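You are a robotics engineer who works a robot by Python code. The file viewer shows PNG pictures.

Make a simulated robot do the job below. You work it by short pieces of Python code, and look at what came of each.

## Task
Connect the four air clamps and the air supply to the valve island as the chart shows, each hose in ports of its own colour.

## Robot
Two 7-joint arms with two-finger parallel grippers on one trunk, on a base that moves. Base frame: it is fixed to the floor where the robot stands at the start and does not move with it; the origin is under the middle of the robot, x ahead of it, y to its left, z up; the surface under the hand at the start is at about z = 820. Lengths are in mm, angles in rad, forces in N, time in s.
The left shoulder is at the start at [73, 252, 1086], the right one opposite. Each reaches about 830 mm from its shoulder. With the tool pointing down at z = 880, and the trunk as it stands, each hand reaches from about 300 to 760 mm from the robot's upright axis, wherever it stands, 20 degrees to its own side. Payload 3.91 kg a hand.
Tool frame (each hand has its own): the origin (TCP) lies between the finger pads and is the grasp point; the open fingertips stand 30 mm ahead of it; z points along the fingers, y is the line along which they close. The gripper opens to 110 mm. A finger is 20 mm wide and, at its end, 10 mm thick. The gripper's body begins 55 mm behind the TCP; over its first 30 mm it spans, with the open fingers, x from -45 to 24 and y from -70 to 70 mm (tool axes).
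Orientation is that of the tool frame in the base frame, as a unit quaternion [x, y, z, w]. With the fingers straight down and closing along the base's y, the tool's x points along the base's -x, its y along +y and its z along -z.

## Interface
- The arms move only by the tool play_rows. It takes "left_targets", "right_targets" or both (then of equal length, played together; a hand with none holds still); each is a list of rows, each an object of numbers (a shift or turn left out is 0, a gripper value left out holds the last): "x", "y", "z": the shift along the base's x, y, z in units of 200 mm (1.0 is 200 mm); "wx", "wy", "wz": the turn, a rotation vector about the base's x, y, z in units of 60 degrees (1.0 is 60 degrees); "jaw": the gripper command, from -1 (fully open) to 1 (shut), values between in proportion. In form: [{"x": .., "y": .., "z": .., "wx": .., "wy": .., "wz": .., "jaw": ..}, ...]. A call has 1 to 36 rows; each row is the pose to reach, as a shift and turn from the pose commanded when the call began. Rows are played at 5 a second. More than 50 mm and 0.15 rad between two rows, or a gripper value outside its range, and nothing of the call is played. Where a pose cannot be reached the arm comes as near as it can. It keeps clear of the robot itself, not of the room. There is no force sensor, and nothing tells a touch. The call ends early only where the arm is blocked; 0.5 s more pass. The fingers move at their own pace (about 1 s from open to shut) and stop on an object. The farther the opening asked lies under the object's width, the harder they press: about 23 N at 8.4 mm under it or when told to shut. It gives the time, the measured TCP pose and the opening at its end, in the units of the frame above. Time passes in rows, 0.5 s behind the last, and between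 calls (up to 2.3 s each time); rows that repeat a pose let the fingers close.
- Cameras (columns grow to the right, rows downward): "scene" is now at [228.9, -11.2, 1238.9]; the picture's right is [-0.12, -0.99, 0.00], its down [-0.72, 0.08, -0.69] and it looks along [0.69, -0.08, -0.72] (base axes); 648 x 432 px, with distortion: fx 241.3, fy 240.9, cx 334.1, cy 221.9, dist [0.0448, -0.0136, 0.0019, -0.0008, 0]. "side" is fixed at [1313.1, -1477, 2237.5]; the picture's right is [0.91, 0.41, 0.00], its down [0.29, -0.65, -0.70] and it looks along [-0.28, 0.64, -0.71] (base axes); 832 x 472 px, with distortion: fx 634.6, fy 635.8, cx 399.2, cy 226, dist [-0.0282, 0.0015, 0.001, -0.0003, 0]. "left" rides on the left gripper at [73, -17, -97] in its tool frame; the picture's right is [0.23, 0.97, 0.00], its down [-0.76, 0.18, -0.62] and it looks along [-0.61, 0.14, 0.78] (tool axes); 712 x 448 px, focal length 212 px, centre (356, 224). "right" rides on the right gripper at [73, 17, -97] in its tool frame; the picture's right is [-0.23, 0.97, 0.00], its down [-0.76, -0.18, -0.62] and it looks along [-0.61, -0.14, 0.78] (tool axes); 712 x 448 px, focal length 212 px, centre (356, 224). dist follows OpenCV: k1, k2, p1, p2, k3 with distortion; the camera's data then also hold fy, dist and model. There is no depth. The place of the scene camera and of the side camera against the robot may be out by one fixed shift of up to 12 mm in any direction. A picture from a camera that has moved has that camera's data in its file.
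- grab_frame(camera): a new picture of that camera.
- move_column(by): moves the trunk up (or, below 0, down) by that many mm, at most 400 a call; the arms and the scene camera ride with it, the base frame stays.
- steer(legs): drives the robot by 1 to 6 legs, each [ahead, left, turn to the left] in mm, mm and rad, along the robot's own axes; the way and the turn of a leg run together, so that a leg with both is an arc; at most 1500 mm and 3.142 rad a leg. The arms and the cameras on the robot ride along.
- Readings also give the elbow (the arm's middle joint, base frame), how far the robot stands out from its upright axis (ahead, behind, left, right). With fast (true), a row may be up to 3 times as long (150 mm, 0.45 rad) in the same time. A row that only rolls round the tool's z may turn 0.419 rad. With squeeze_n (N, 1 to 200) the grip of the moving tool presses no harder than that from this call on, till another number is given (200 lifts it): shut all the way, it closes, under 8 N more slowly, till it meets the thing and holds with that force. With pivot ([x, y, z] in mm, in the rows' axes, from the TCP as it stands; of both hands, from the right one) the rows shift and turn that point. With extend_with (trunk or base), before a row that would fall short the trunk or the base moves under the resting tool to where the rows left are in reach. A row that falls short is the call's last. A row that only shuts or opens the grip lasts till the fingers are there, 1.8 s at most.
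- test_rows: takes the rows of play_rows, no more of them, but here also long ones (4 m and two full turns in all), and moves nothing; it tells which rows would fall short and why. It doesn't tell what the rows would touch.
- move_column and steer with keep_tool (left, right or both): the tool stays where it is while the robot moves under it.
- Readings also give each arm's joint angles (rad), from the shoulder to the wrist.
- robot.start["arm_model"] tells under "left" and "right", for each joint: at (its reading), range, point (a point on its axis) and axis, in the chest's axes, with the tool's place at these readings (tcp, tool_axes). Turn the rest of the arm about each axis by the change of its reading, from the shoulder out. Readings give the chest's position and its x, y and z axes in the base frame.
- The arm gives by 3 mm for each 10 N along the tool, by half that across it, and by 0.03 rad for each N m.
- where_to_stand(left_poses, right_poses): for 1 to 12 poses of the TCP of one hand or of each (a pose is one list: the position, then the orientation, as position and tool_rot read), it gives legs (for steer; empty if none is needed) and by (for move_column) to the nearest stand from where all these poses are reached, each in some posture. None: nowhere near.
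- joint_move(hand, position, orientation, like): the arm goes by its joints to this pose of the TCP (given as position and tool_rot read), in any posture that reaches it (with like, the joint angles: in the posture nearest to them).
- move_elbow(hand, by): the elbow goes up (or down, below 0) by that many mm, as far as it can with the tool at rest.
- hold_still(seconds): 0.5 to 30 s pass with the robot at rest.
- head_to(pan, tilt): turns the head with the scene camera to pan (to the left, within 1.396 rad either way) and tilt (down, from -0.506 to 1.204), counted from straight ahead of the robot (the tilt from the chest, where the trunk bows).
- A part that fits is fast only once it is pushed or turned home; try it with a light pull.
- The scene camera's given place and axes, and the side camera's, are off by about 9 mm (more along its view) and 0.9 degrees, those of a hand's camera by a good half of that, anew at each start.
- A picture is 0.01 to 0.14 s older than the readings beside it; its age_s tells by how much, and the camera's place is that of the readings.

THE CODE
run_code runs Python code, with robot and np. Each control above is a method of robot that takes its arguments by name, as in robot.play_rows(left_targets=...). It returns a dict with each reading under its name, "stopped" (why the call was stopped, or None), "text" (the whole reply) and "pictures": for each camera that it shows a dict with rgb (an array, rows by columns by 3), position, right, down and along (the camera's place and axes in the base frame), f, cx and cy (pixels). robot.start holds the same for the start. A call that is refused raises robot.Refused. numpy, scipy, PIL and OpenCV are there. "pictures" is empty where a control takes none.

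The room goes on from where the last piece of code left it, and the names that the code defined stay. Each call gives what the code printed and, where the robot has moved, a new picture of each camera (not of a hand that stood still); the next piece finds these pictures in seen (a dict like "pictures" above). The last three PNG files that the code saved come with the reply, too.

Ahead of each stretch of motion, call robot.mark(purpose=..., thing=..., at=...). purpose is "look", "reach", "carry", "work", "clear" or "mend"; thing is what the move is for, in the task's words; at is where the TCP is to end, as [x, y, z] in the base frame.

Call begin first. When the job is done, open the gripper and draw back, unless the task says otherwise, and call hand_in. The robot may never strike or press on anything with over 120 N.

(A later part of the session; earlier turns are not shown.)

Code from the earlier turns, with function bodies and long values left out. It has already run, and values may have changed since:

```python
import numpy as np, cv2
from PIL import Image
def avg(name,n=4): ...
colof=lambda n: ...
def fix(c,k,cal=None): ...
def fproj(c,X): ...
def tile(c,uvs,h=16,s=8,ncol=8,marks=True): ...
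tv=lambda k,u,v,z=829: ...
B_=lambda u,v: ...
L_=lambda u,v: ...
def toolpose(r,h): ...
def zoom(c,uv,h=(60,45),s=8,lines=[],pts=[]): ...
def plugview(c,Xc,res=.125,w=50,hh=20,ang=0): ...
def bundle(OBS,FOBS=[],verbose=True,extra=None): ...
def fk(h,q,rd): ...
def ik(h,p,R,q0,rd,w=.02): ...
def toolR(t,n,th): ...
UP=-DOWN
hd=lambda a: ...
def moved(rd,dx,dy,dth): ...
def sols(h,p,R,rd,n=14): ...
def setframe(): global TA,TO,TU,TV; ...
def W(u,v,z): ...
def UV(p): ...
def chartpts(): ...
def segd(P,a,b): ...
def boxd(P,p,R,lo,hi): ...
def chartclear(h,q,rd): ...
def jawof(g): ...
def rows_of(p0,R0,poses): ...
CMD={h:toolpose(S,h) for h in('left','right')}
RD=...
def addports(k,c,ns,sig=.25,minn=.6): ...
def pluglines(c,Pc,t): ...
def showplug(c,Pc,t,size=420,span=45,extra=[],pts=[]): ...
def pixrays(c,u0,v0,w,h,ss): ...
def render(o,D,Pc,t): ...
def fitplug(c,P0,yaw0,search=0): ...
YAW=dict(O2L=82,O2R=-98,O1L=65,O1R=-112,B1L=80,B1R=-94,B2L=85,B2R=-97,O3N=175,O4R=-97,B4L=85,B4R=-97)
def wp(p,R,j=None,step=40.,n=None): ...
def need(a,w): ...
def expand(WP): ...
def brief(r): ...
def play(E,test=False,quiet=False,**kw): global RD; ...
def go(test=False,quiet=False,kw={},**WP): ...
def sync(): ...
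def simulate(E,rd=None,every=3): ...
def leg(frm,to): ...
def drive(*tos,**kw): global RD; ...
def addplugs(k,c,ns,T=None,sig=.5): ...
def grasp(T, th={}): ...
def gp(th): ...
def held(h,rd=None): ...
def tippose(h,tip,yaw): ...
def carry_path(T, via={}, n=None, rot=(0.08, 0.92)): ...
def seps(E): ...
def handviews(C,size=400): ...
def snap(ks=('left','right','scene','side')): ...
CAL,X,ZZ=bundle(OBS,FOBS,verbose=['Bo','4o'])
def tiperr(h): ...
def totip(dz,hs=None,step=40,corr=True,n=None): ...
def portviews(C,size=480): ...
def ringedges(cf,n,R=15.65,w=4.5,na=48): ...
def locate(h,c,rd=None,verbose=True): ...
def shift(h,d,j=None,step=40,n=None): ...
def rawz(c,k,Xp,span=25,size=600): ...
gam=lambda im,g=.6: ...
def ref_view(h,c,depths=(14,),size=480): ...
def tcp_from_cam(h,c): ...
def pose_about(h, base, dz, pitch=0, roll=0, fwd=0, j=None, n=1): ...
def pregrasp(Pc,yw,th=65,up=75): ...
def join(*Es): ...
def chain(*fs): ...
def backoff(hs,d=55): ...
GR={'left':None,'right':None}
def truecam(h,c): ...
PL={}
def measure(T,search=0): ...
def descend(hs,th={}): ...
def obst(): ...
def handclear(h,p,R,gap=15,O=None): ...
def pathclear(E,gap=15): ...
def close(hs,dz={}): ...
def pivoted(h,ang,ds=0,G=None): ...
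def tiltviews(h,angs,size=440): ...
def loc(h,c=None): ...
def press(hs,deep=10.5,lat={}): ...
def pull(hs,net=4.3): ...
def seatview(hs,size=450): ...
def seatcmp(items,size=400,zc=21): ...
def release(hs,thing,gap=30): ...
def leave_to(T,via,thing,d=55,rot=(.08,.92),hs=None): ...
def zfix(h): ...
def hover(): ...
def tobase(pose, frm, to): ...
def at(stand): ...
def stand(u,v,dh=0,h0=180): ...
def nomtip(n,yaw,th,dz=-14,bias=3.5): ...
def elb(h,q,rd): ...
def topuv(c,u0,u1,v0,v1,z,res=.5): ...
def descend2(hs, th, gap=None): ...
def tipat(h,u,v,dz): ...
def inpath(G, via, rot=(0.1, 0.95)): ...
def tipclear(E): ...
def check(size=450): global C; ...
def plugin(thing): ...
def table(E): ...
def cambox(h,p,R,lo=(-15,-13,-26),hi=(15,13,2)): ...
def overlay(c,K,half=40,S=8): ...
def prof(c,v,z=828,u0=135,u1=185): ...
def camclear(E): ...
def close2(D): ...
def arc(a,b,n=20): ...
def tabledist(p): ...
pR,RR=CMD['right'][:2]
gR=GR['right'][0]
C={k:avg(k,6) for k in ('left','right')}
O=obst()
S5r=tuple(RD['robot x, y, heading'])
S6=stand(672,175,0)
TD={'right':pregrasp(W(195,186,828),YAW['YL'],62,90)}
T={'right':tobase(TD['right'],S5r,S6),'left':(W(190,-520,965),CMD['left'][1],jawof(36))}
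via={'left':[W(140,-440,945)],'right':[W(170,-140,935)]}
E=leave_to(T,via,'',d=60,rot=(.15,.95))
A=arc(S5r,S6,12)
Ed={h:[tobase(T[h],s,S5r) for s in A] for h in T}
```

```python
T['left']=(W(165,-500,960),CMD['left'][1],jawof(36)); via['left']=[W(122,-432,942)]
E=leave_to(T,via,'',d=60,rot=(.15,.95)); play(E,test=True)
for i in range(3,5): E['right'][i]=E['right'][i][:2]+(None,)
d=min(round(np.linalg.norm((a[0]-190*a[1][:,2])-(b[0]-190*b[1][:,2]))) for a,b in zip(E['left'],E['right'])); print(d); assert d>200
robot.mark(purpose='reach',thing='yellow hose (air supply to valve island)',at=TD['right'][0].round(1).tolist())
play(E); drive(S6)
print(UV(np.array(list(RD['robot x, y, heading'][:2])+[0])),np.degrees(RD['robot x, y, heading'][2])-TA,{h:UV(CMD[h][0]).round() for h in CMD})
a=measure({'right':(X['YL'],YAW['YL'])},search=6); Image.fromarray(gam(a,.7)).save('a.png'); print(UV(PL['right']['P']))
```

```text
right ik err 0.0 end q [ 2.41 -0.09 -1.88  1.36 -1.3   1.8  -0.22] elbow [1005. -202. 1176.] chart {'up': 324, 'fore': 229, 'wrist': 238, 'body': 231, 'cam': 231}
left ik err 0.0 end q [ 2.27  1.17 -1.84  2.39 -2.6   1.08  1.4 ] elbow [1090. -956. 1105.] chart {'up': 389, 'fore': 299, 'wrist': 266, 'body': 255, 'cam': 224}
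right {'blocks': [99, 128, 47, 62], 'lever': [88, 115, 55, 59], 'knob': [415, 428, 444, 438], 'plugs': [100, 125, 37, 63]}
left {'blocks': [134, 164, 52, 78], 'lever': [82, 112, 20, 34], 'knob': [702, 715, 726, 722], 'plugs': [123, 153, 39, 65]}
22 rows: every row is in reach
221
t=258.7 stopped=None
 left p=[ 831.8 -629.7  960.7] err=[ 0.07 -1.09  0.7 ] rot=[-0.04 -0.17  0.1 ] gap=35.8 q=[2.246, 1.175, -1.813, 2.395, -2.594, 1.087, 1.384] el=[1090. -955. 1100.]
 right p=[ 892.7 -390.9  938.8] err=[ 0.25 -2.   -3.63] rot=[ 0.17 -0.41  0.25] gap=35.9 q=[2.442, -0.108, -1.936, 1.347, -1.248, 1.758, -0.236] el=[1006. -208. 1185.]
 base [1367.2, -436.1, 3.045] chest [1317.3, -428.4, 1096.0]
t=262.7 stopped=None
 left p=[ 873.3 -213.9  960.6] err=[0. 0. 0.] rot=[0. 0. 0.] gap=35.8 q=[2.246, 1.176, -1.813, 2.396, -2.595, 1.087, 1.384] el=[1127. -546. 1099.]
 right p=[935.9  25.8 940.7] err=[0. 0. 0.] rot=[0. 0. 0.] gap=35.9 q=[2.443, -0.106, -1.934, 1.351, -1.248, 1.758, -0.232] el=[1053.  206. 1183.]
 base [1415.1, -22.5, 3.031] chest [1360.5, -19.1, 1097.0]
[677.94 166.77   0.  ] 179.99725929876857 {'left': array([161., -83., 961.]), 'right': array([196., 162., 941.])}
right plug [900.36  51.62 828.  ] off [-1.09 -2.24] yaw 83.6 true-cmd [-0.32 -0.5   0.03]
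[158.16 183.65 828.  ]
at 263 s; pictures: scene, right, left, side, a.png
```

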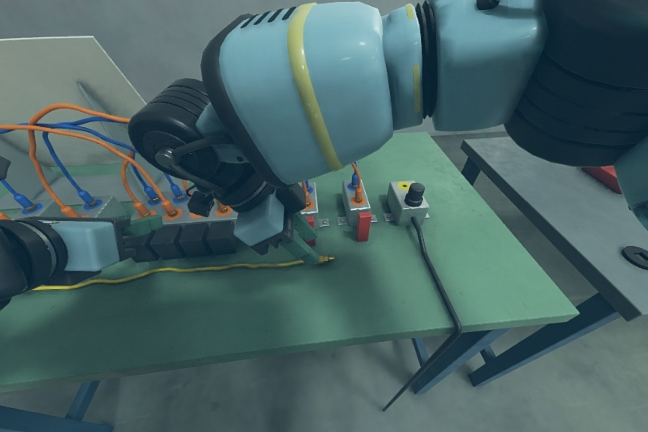

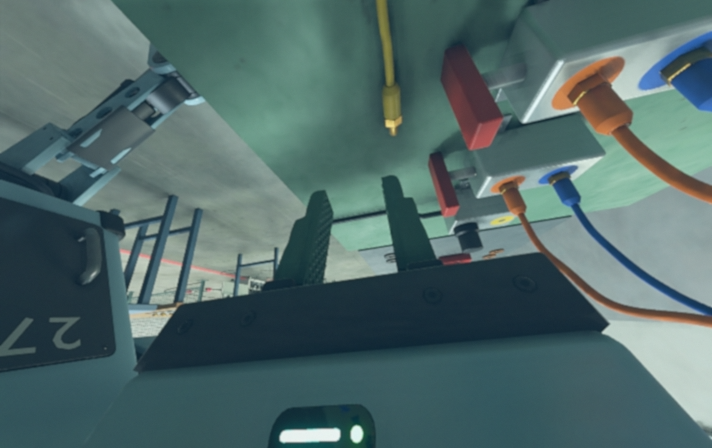

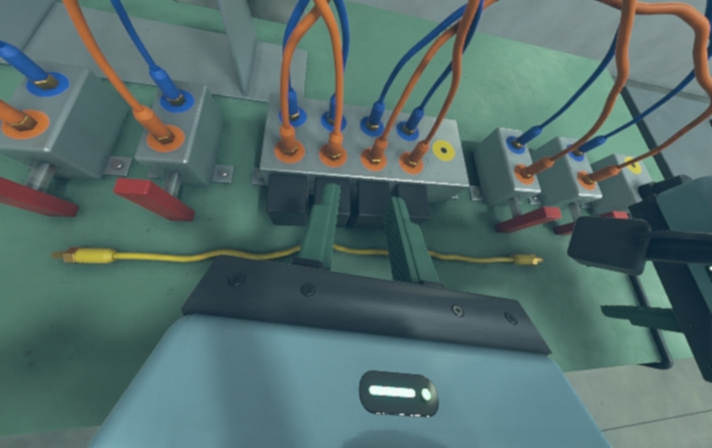

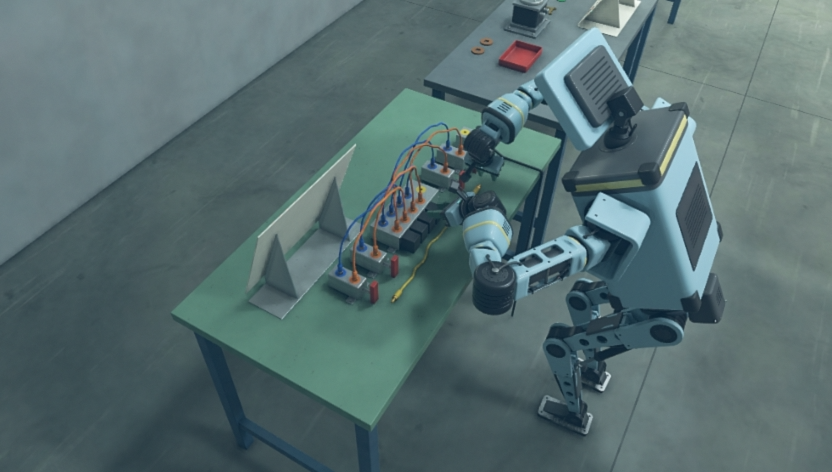

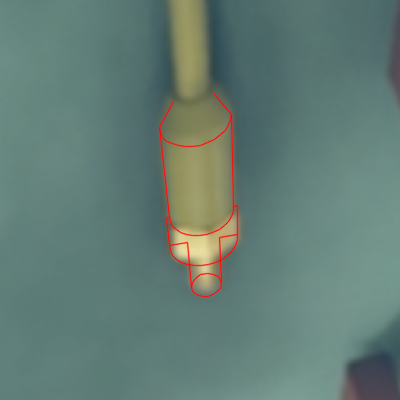

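```python
O=obst()
for th in (54,57,60,63,66):
    p,R,j=pregrasp(PL['right']['P'],PL['right']['yaw'],th,0); p=p-3.5*hd(PL['right']['yaw']); print(th,handclear('right',p,R,24,O)['lever'])
cf=locate('right',avg('right',6))[2]; cl=locate('left',avg('left',6))[2]
K=np.array([W(u,v,z) for u in(102,118) for v in(157,177) for z in(840,897)])
Image.fromarray(gam(np.hstack([overlay(cf,K,70,5),overlay(cl,K,70,5)]),.6)).save('a.png')
```

```text
54 [11, 41, 18, 10]
57 [10, 40, 18, 10]
60 [10, 40, 18, 10]
63 [9, 39, 18, 10]
66 [9, 39, 18, 10]
right rings {'air': 39, 'Ab': 35, 'Ao': 40, 'Bb': 23, 'Bo': 40} d [-0.01 -0.48 -0.44] +- [0.54 0.45 0.63] deg [ 0.1  -0.11 -0.06] res 0.25
left rings {'Bb': 34, 'Bo': 42, 'Vair': 48, '1b': 36, '1o': 42, '2b': 30, '2o': 41, '3b': 23, '3o': 41, '4b': 21, '4o': 39, 'Cb': 41, 'Co': 43, 'Do': 33} d [0.12 0.93 0.39] +- [0.31 0.24 0.46] deg [-0.01 -0.25  0.07] res 0.2
at 263 s; pictures: a.png
```

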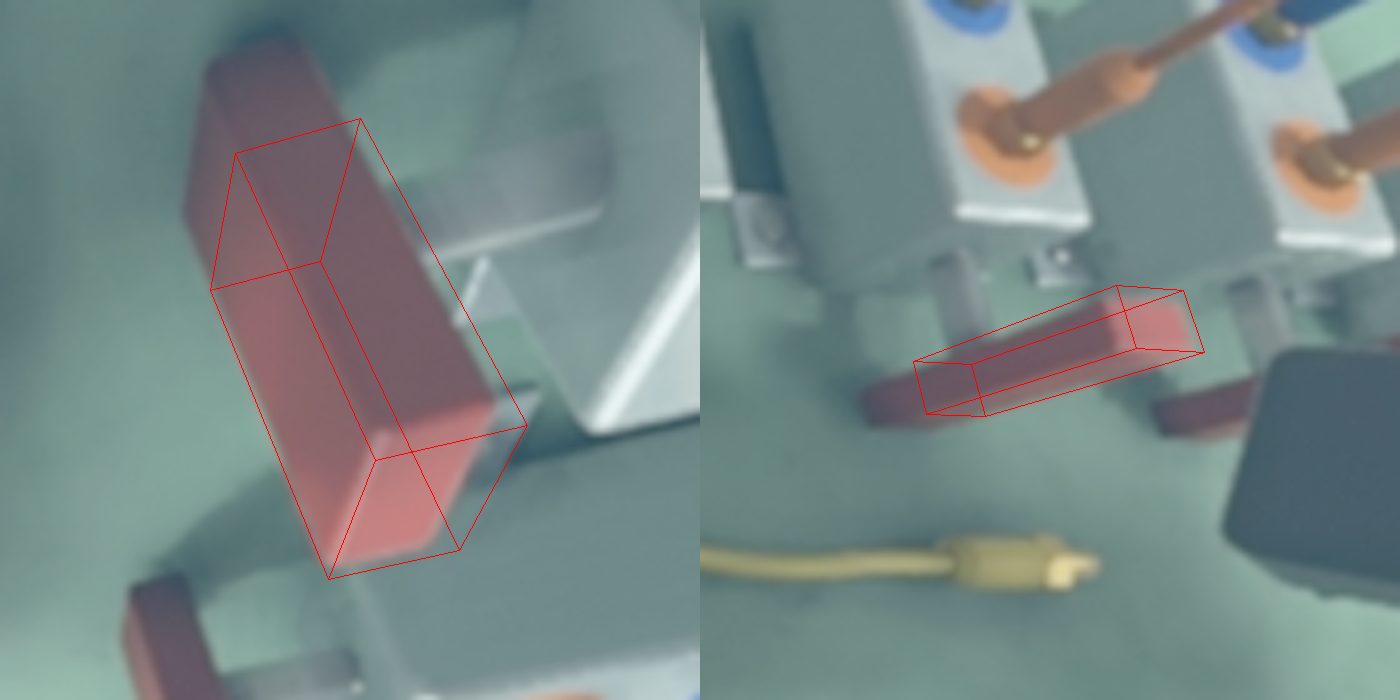

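```python
TH={'left':57,'right':58}; BIAS={'left':3.0,'right':3.4}
robot.mark(purpose='reach',thing='yellow hose (air supply to valve island)',at=pregrasp(PL['right']['P'],PL['right']['yaw'],58,0)[0].round(1).tolist())
a=descend(['right'],TH,gap=24); Image.fromarray(gam(a,.7)).save('a.png'); print(zfix('right'),GR['right'],gp(58))
```

```text
t=264.3 stopped=None
 left p=[ 873.2 -214.4  960.5] err=[-0.1 -0.5 -0.1] rot=[0. 0. 0.] gap=35.8 q=[2.246, 1.176, -1.813, 2.396, -2.595, 1.086, 1.384] el=[1127. -546. 1099.]
 right p=[899.   37.1 849.7] err=[-0.09 -1.   -1.87] rot=[-0.01  0.04  0.13] gap=23.8 q=[2.26, -0.192, -2.068, 1.138, -1.379, 1.698, -0.333] el=[1044.  182. 1121.]
 base [1415.0, -22.7, 3.031] chest [1360.0, -18.7, 1095.7]
right in hand by pose [ 0.25 -0.19 26.61] by sight [ 1.22 -1.15 28.16] t [-0.85 -0.    0.53] corner z 820.0 yaw2 82.5
0.0 (array([ 0.73,  0.  , 27.38]), array([-0.85,  0.  ,  0.53])) [ 3.63  0.   26.02]
at 264 s; pictures: scene, right, side, a.png
```

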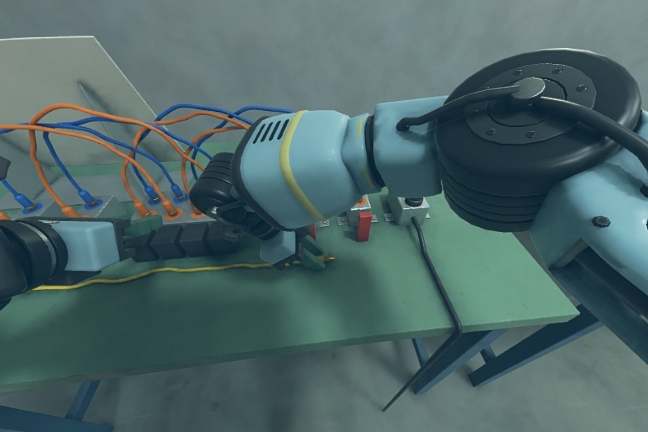

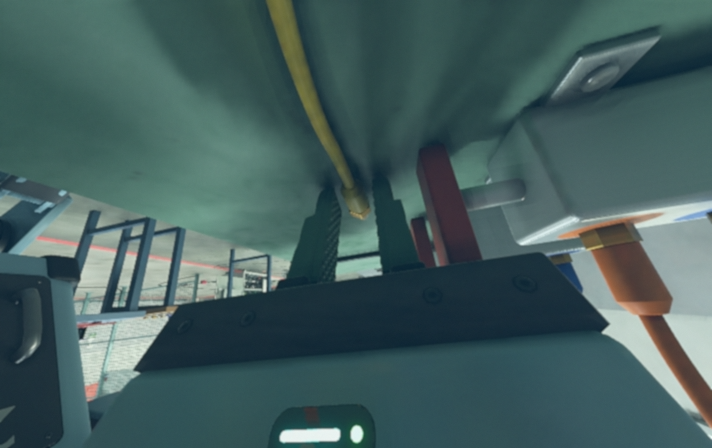

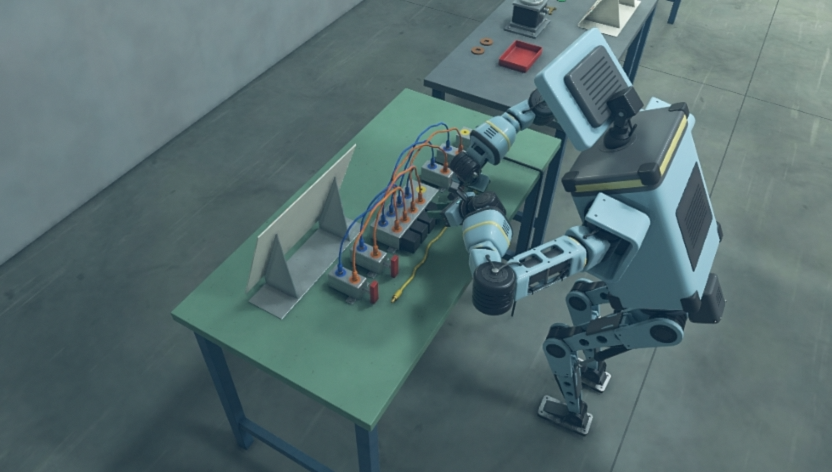

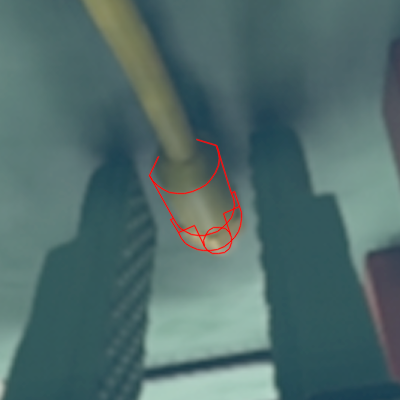

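```python
close2({'right':UP*0.})
assert RD['right_finger_gap']<14.2
pR,RR=CMD['right'][:2]; gR=GR['right'][0]
T={'right':(W(172,466,900)-RR@gR,RR,None),'left':pregrasp(W(180,-30,828),YAW['YR'],57,85)}
via={'right':[W(164,194,878),W(172,275,900),W(173,385,902)],'left':[W(150,-78,948),W(172,-62,940),W(182,-44,925)]}
E=carry_path(T,via,rot=(.1,.98)); simulate(E); pathclear({'right':E['right']},13); pathclear({'left':E['left']},36); camclear(E)
print([round(np.linalg.norm((a[0]-190*a[1][:,2])-(b[0]-190*b[1][:,2]))) for a,b in zip(E['left'],E['right'])])
print([round(np.linalg.norm((a[0]+a[1]@[80,-19,-106])-(b[0]+b[1]@[80,19,-106]))) for a,b in zip(E['left'],E['right'])]); play(E,test=True)
print([np.round(UV(p+R@[73,-17,-97])).tolist() for p,R,j in E['left']][::2])
```

```text
right gap 15.0 [ 0.73  0.   27.38]
Traceback (most recent call last):
  File "code123", line 2, in <module>
    assert RD['right_finger_gap']<14.2
           ^^^^^^^^^^^^^^^^^^^^^^^^^^^
AssertionError
at 265 s; pictures: scene, right, side
```

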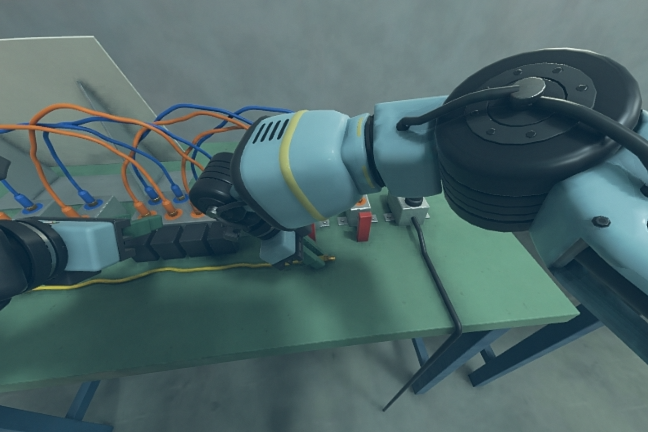

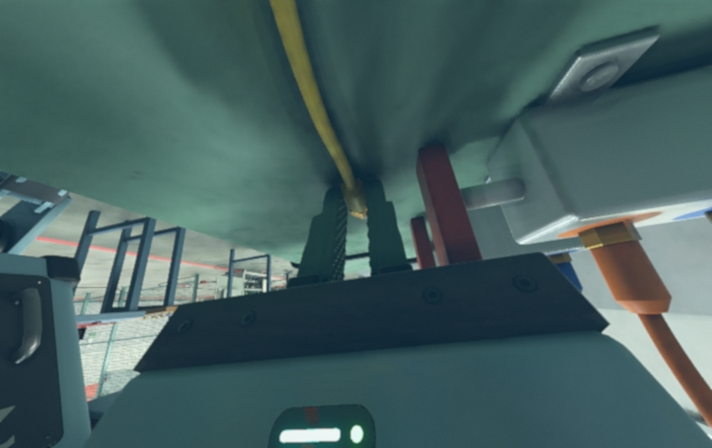

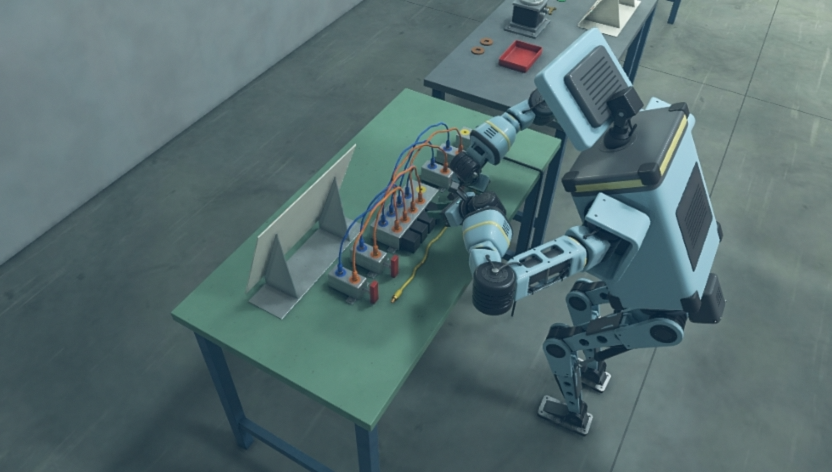

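```python
cf=locate('right',avg('right',6))[2]; cl=locate('left',avg('left',8))[2]; sc=fix(avg('scene',8),'scene')
p,R,_=locate('right',avg('right',4),verbose=False); g,t=GR['right']
Image.fromarray(gam(np.hstack([showplug(k,p+R@g,R@t,450,32) for k in(cf,cl,sc)]),.55)).save('a.png'); print(UV(p+R@g),UV(p+R@[10,0,30]),UV(p+R@[-10,0,30]))
```

```text
right rings {'Bb': 13, 'Bo': 37} d [-0.69 -1.28  0.07] +- [0.65 1.01 0.26] deg [-0.15 -0.01  0.  ] res 0.36
left rings {'Bb': 35, 'Bo': 41, 'Vair': 48, '1b': 34, '1o': 41, '2b': 28, '2o': 41, '3b': 23, '3o': 41, '4b': 21, '4o': 40, 'Cb': 41, 'Co': 43, 'Do': 33} d [0.42 1.25 0.07] +- [0.32 0.24 0.48] deg [-0.01 -0.36 -0.01] res 0.19
[156.78 182.66 828.13] [156.77 176.16 821.02] [156.75 193.15 831.56]
at 265 s; pictures: a.png
```

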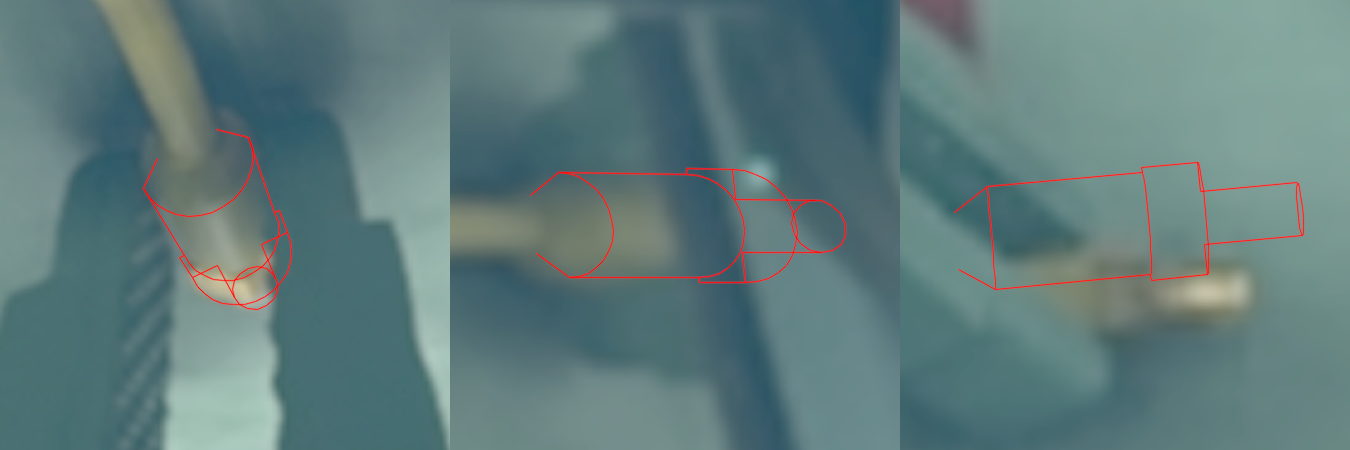

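```python
d=-3.0*hd(PL['right']['yaw'])+UP*.4
robot.mark(purpose='mend',thing='yellow hose (air supply to valve island)',at=(CMD['right'][0]+d).round(1).tolist())
go(quiet=True,right=[shift('right',[0,0,0],jawof(21),n=1),shift('right',d,None,n=1),shift('right',d,1.0,n=1)])
g,t=GR['right']; g=g-2.0*t-d@CMD['right'][1]; g[1]=0; GR['right']=(g,t); print(RD['right_finger_gap'],g)
cf=locate('right',avg('right',6)); p,R,cf=cf; cl=locate('left',avg('left',8),verbose=False)[2]
Image.fromarray(gam(np.hstack([showplug(k,p+R@g,R@t,450,32) for k in(cf,cl)]),.55)).save('a.png')
```

```text
12.7 [ 0.1   0.   28.25]
right rings {'Bb': 15, 'Bo': 35} d [-0.84 -0.41 -0.44] +- [0.61 0.89 0.26] deg [-0.17 -0.13 -0.02] res 0.34
at 266 s; pictures: scene, right, side, a.png
```

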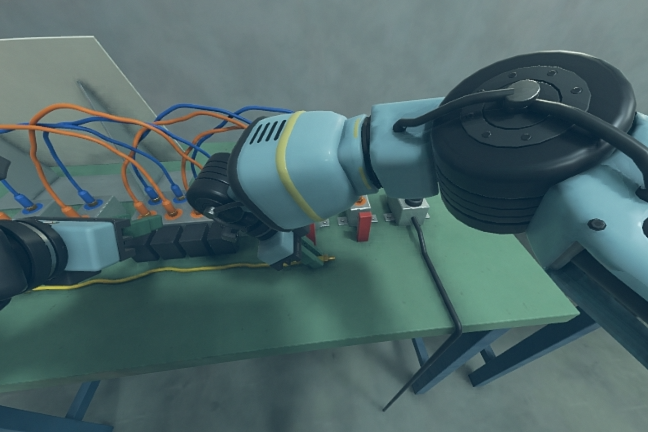

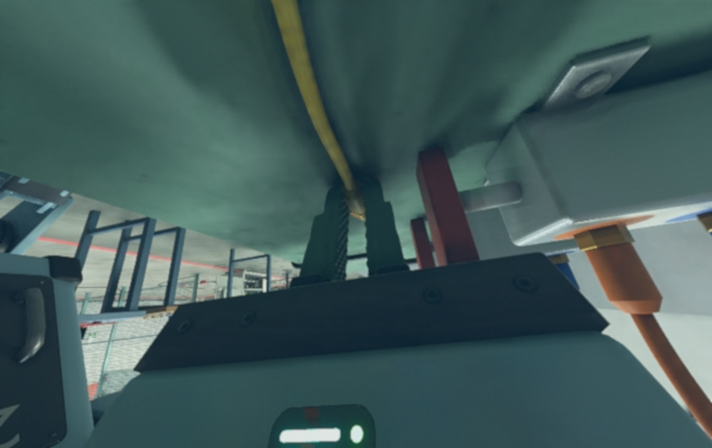

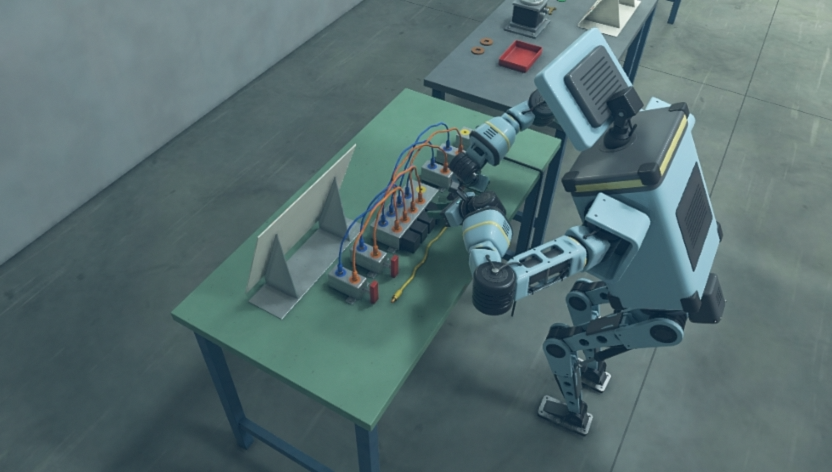

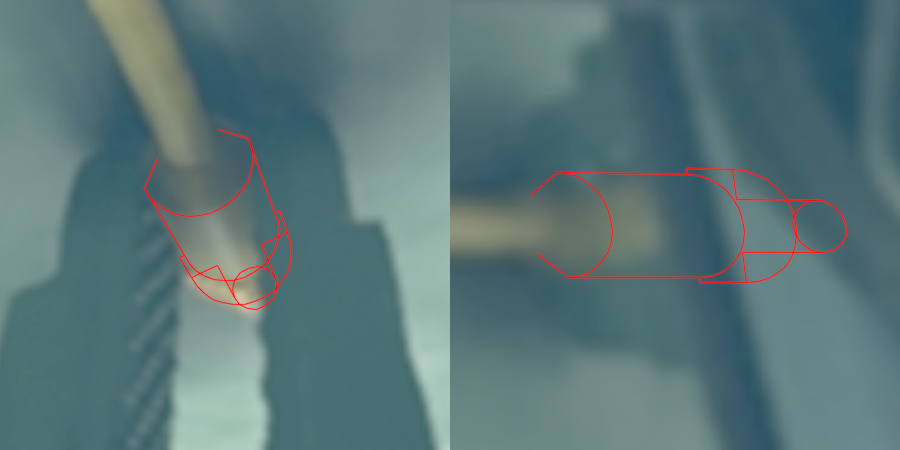

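```python
pR,RR=CMD['right'][:2]; gR=GR['right'][0]
T={'right':(W(172,464,900)-RR@gR,RR,None),'left':pregrasp(W(180,-30,828),YAW['YR'],57,85)}
via={'right':[W(164,192,878),W(172,275,900),W(173,385,902)],'left':[W(150,-78,948),W(172,-62,940),W(182,-44,925)]}
E=carry_path(T,via,rot=(.1,.98)); simulate(E); pathclear({'right':E['right']},13); pathclear({'left':E['left']},36); camclear(E)
print([round(np.linalg.norm((a[0]-190*a[1][:,2])-(b[0]-190*b[1][:,2]))) for a,b in zip(E['left'],E['right'])])
print([round(np.linalg.norm((a[0]+a[1]@[80,-19,-106])-(b[0]+b[1]@[80,19,-106]))) for a,b in zip(E['left'],E['right'])]); play(E,test=True)
print([np.round(UV(p+R@[73,-17,-97])).tolist() for p,R,j in E['left']][::2])
```

```text
right ik err 0.0 end q [ 2.56  0.59 -2.18  1.82 -1.53  1.66 -0.47] elbow [1124.  428. 1198.] chart {'up': 534, 'fore': 315, 'wrist': 287, 'body': 325, 'cam': 324}
left ik err 0.0 end q [ 2.42  0.39 -1.94  1.74 -1.48  1.84 -0.31] elbow [1000. -334. 1174.] chart {'up': 324, 'fore': 255, 'wrist': 280, 'body': 252, 'cam': 250}
right {'blocks': [38, 52, 73, 66], 'lever': [19, 49, 25, 17], 'knob': [49, 71, 76, 68], 'plugs': [35, 52, 89, 80]}
left {'blocks': [100, 125, 51, 65], 'lever': [146, 142, 151, 150], 'knob': [340, 324, 394, 367], 'plugs': [79, 105, 80, 90]}
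right cam {'blocks': 31, 'lever': 65, 'knob': 87, 'plugs': 75}
left cam {'blocks': 124, 'lever': 89, 'knob': 271, 'plugs': 117}
[240, 238, 233, 229, 227, 228, 233, 241, 251, 261, 270, 276, 277, 276, 272, 266, 264]
[242, 234, 223, 211, 202, 195, 192, 192, 195, 200, 206, 211, 214, 215, 216, 216, 220]
17 rows: every row is in reach
[[200.0, -107.0, 1075.0], [190.0, -98.0, 1083.0], [176.0, -77.0, 1089.0], [169.0, -47.0, 1086.0], [165.0, -13.0, 1073.0], [161.0, 22.0, 1052.0], [157.0, 53.0, 1028.0], [158.0, 78.0, 1001.0], [162.0, 95.0, 978.0]]
at 266 s; pictures: scene, side
```

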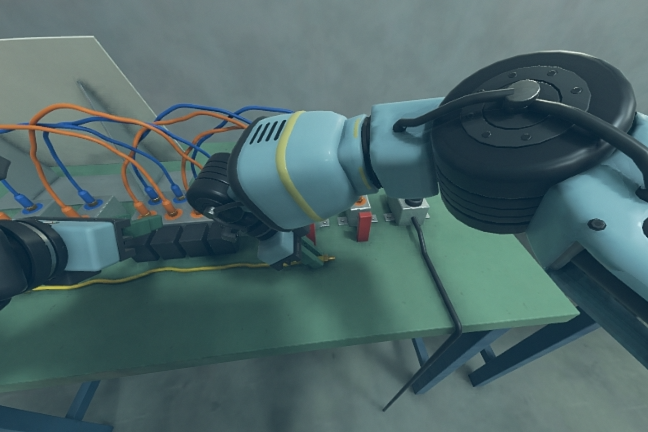

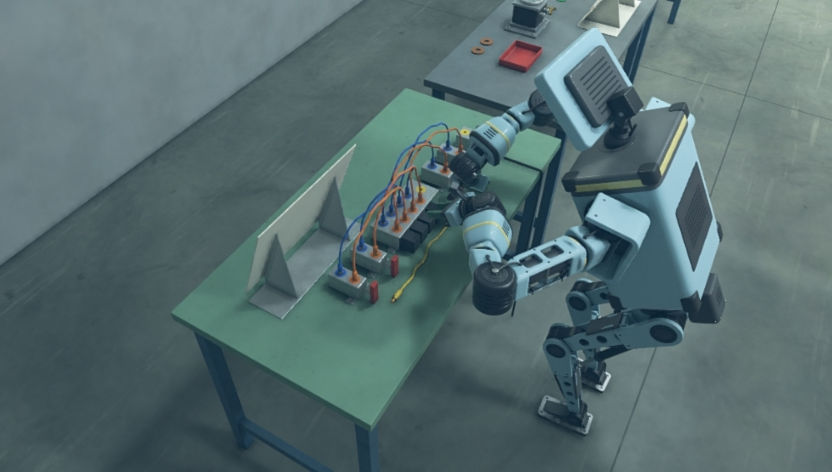

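```python
T['right']=(W(212,462,900)-RR@gR,RR,None); via['right']=[W(168,192,878),W(198,272,900),W(210,383,902)]
E=carry_path(T,via,rot=(.1,.98)); pathclear({'right':E['right']},13); play(E,test=True)
robot.mark(purpose='carry',thing='yellow hose (air supply to valve island)',at=T['right'][0].round(1).tolist())
play(E)
cf=locate('left',avg('left'))[2]
Image.fromarray(gam(topuv(cf,100,240,-120,60,828,.25),.7)).save('b.png')
```

```text
right {'blocks': [38, 52, 74, 65], 'lever': [19, 49, 24, 16], 'knob': [76, 94, 113, 106], 'plugs': [34, 52, 89, 80]}
17 rows: every row is in reach
t=270.3 stopped=None
 left p=[ 899.8 -152.5  936.1] err=[ 0.19 -0.27 -0.76] rot=[-0.15  0.03 -0.09] gap=35.8 q=[2.459, 0.377, -1.995, 1.737, -1.457, 1.798, -0.312] el=[1001. -330. 1185.]
 right p=[983.9 307.1 922.6] err=[ 1.   -0.44 -1.41] rot=[-0.18 -0.22 -0.12] gap=12.7 q=[2.594, 0.637, -2.187, 1.984, -1.52, 1.667, -0.363] el=[1138.  440. 1201.]
 base [1415.0, -22.7, 3.031] chest [1360.1, -18.6, 1096.2]
left rings {'1b': 21, '1o': 42, '2b': 11, '2o': 42, '3b': 18, '3o': 41, '4o': 25, 'Cb': 10, 'Co': 28} d [ 0.26  0.72 -0.05] +- [0.41 0.32 0.52] deg [-0.13 -0.1   0.16] res 0.27
at 270 s; pictures: scene, right, left, side, b.png
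```

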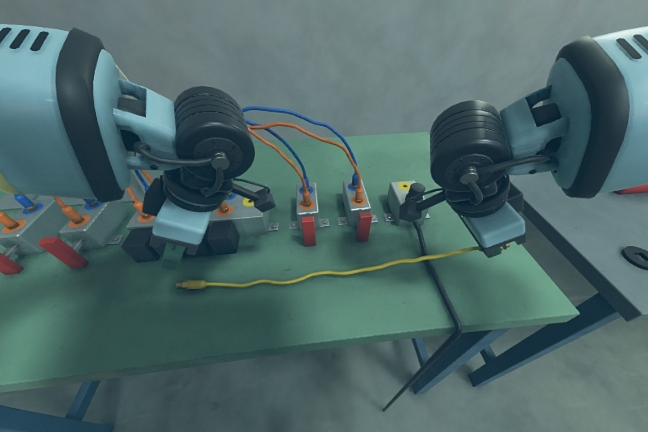

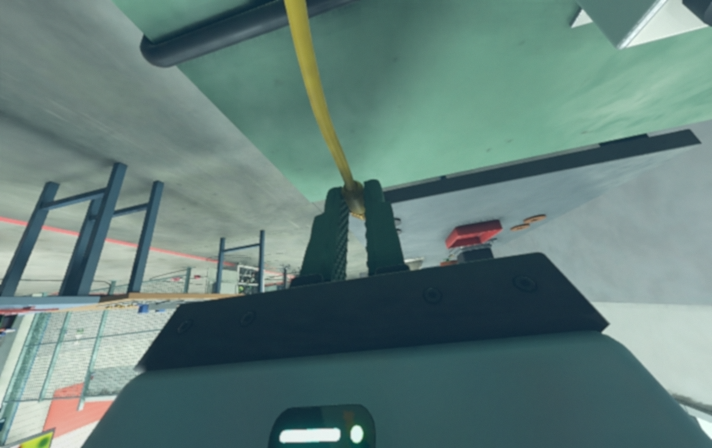

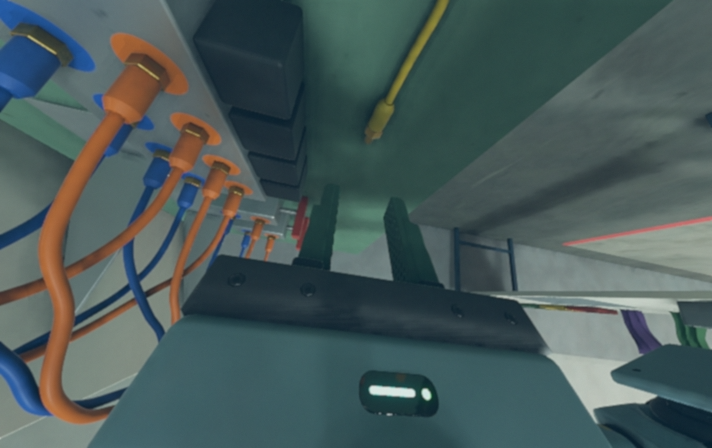

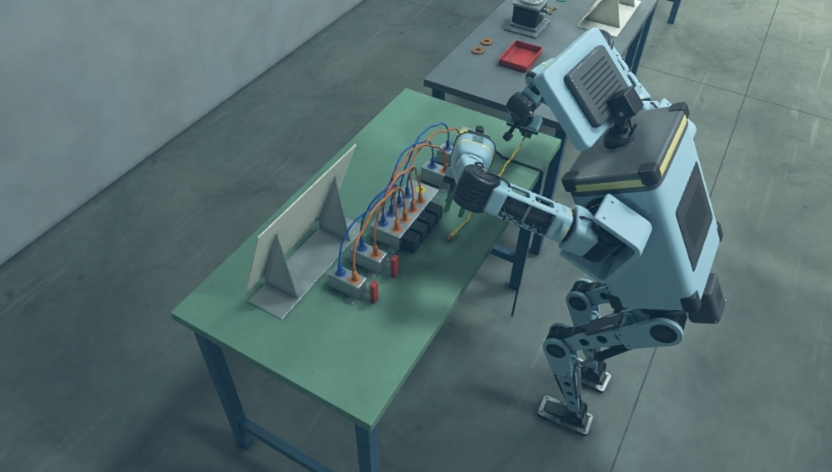

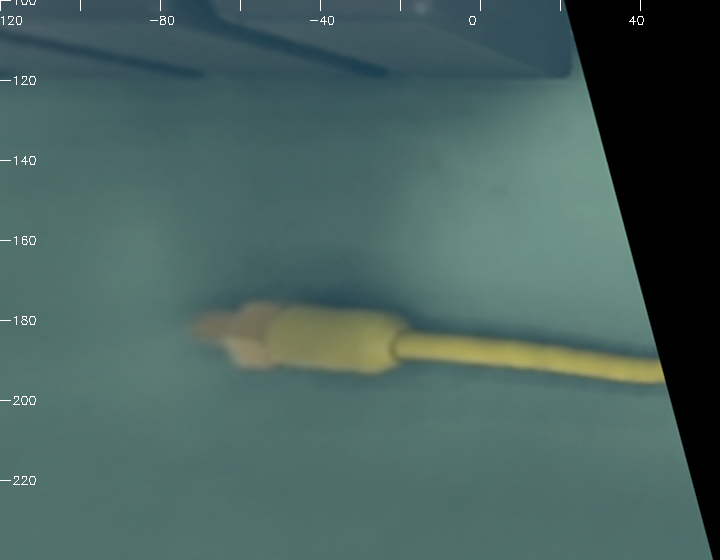

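```python
a=measure({'left':(W(184.5,-36,828),TA-95)},search=3); print(UV(PL['left']['P']),PL['left']['yaw']-TA)
pg=pregrasp(PL['left']['P'],PL['left']['yaw'],57,0); print(handclear('left',pg[0],pg[1],26)); camclear({'left':[pg]})
Image.fromarray(gam(a,.7)).save('b.png')
assert np.linalg.norm(PL['left']['P']-W(184.5,-36,828))<4
BIAS['left']=3.6
robot.mark(purpose='reach',thing='yellow hose (air supply to valve island)',at=pg[0].round(1).tolist())
a=descend(['left'],TH,gap=26); Image.fromarray(gam(a,.7)).save('a.png'); print(zfix('left'),GR['left'])
```

```text
left plug [ 903.48 -168.26  828.  ] off [1.18 1.33] yaw -101.0 true-cmd [-0.38 -0.48 -0.34]
[185.53 -34.55 828.  ] -94.63704896276619
{'blocks': [20, 50, 49, 39], 'lever': [110, 94, 177, 145], 'knob': [330, 307, 399, 367], 'plugs': [63, 71, 111, 102]}
left cam {'blocks': 87, 'lever': 62, 'knob': 272, 'plugs': 120}
t=272.6 stopped=None
 left p=[ 905.6 -153.3  851. ] err=[-1.03  0.19 -0.69] rot=[-0.17 -0.02 -0.01] gap=25.9 q=[2.316, 0.361, -2.065, 1.77, -1.62, 1.679, -0.29] el=[ 988. -321. 1141.]
 right p=[983.8 306.8 922.7] err=[ 0.9  -0.74 -1.31] rot=[-0.18 -0.22 -0.12] gap=12.7 q=[2.594, 0.635, -2.187, 1.984, -1.52, 1.667, -0.363] el=[1132.  439. 1204.]
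 base [1415.0, -22.7, 3.031] chest [1360.1, -18.6, 1096.2]
left in hand by pose [ 0.97  0.29 27.99] by sight [ 1.02  1.1  28.08] t [-0.84  0.    0.55] corner z 821.4 yaw2 -101.0
0.0 (array([ 0.99,  0.  , 28.03]), array([-0.84,  0.  ,  0.55]))
at 273 s; pictures: scene, left, side, b.png, a.png
```

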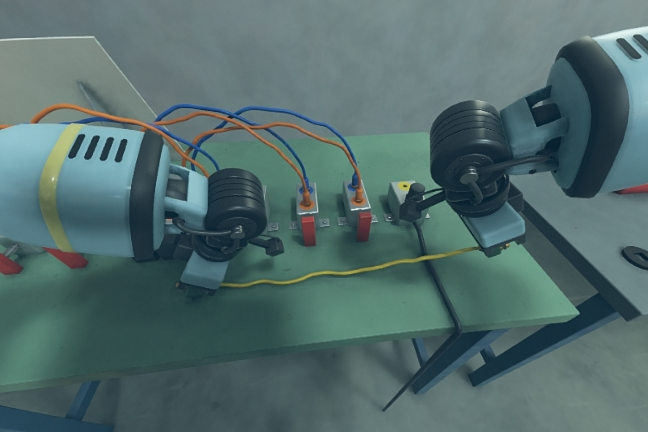

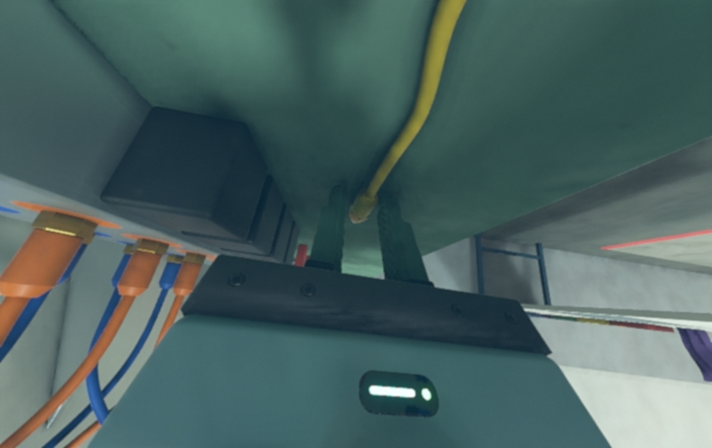

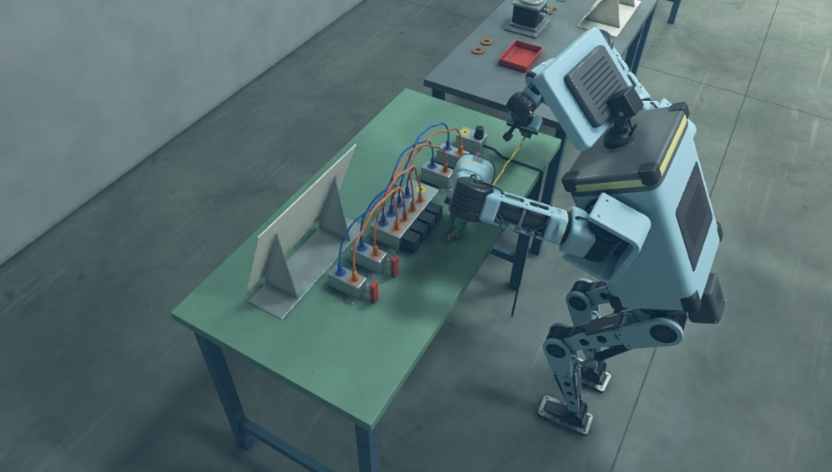

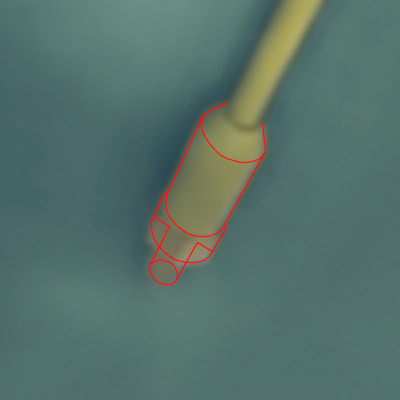

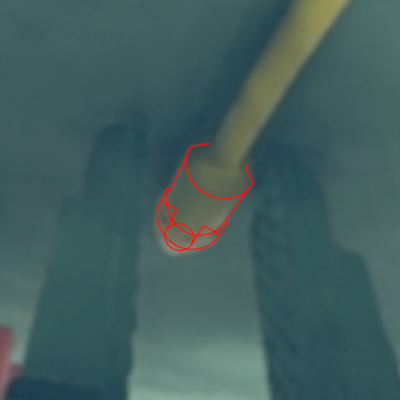

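```python
close2({'left':-UP*.5})
PORT={'left':'Vair','right':'air'}; YW={'left':TA+180+4,'right':TA+180+78}
G={'left':[(128,54,30),(82,51,19),(36,49,11),7],'right':[(85,425,62),(40,418,56),(14,399,28),7]}
via={'left':[W(184,-22,885),W(172,15,930),W(152,42,940)],'right':[W(202,452,925),W(172,438,955),W(128,428,970)]}
E=inpath(G,via,rot=(.1,.98))
seps(E); simulate(E); pathclear(E,13); tipclear(E); camclear(E); play(E,test=True)
```

```text
left gap 12.9 [ 0.72  0.   27.61]
plug sep [499. 491. 477. 453. 424. 401. 387. 380. 376. 373. 361. 347.] min wrist 270 min cam 245
left ik err 0.0 end q [ 2.16  0.52 -1.79  1.87 -2.6   1.34  1.66] elbow [ 997. -372. 1094.] chart {'up': 323, 'fore': 267, 'wrist': 278, 'body': 248, 'cam': 240}
right ik err 0.0 end q [ 2.05  0.78 -1.65  1.06 -0.54  1.09 -1.41] elbow [1139.  474. 1069.] chart {'up': 805, 'fore': 577, 'wrist': 536, 'body': 577, 'cam': 545}
left {'blocks': [29, 59, 30, 44], 'lever': [41, 56, 91, 87], 'knob': [254, 263, 308, 300], 'plugs': [56, 74, 27, 19]}
right {'blocks': [68, 97, 30, 44], 'lever': [129, 127, 125, 138], 'knob': [60, 90, 20, 14], 'plugs': [148, 147, 101, 121]}
left plug to {'blocks': 5, 'lever': 99, 'knob': 319, 'plugs': 39}
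right plug to {'blocks': 5, 'lever': 135, 'knob': 19, 'plugs': 104}
left cam {'blocks': 94, 'lever': 60, 'knob': 267, 'plugs': 116}
right cam {'blocks': 132, 'lever': 94, 'knob': 119, 'plugs': 135}
24 rows: every row is in reach
at 273 s; pictures: scene, left, side
```

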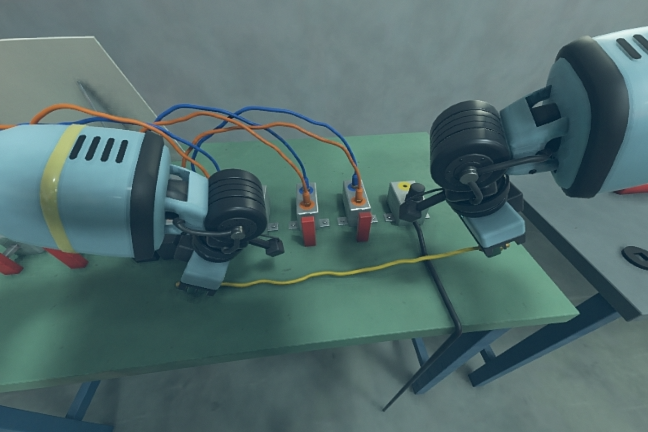

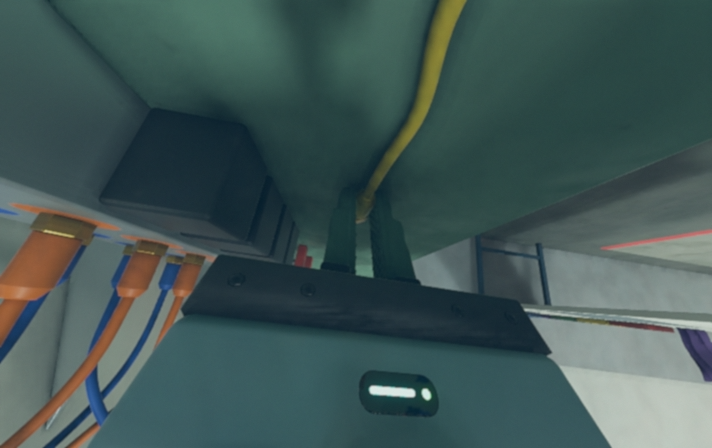

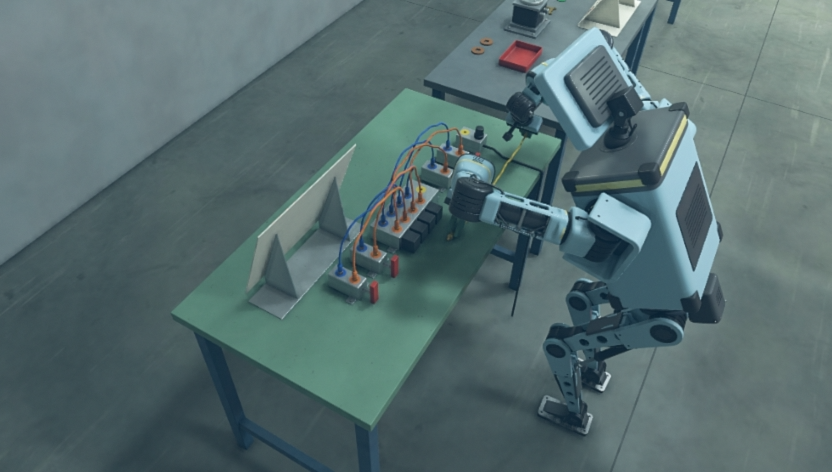

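```python
robot.mark(purpose='carry',thing='yellow hose (air supply to valve island)',at=E['right'][-1][0].round(1).tolist())
play(E); check()
```

```text
t=278.6 stopped=None
 left p=[773.8 -69.2 929.2] err=[-1.68  0.15 -0.28] rot=[-0.13 -0.1  -0.07] gap=12.8 q=[2.227, 0.501, -1.871, 1.862, -2.573, 1.299, 1.707] el=[ 995. -366. 1115.]
 right p=[783.5 297.8 929.8] err=[0.11 0.16 0.02] rot=[-0.04  0.06 -0.02] gap=12.7 q=[2.046, 0.78, -1.637, 1.068, -0.553, 1.089, -1.403] el=[1140.  475. 1066.]
 base [1415.0, -22.7, 3.031] chest [1359.0, -18.8, 1094.8]
left true-cmd [-1.24  0.84 -1.33]  tip [-1.1   0.73  5.59] gap 12.8
right true-cmd [ 1.18 -0.56  0.29]  tip [ 1.02 -0.55  7.31] gap 12.7
at 279 s; pictures: scene, right, left, side, a.png
```

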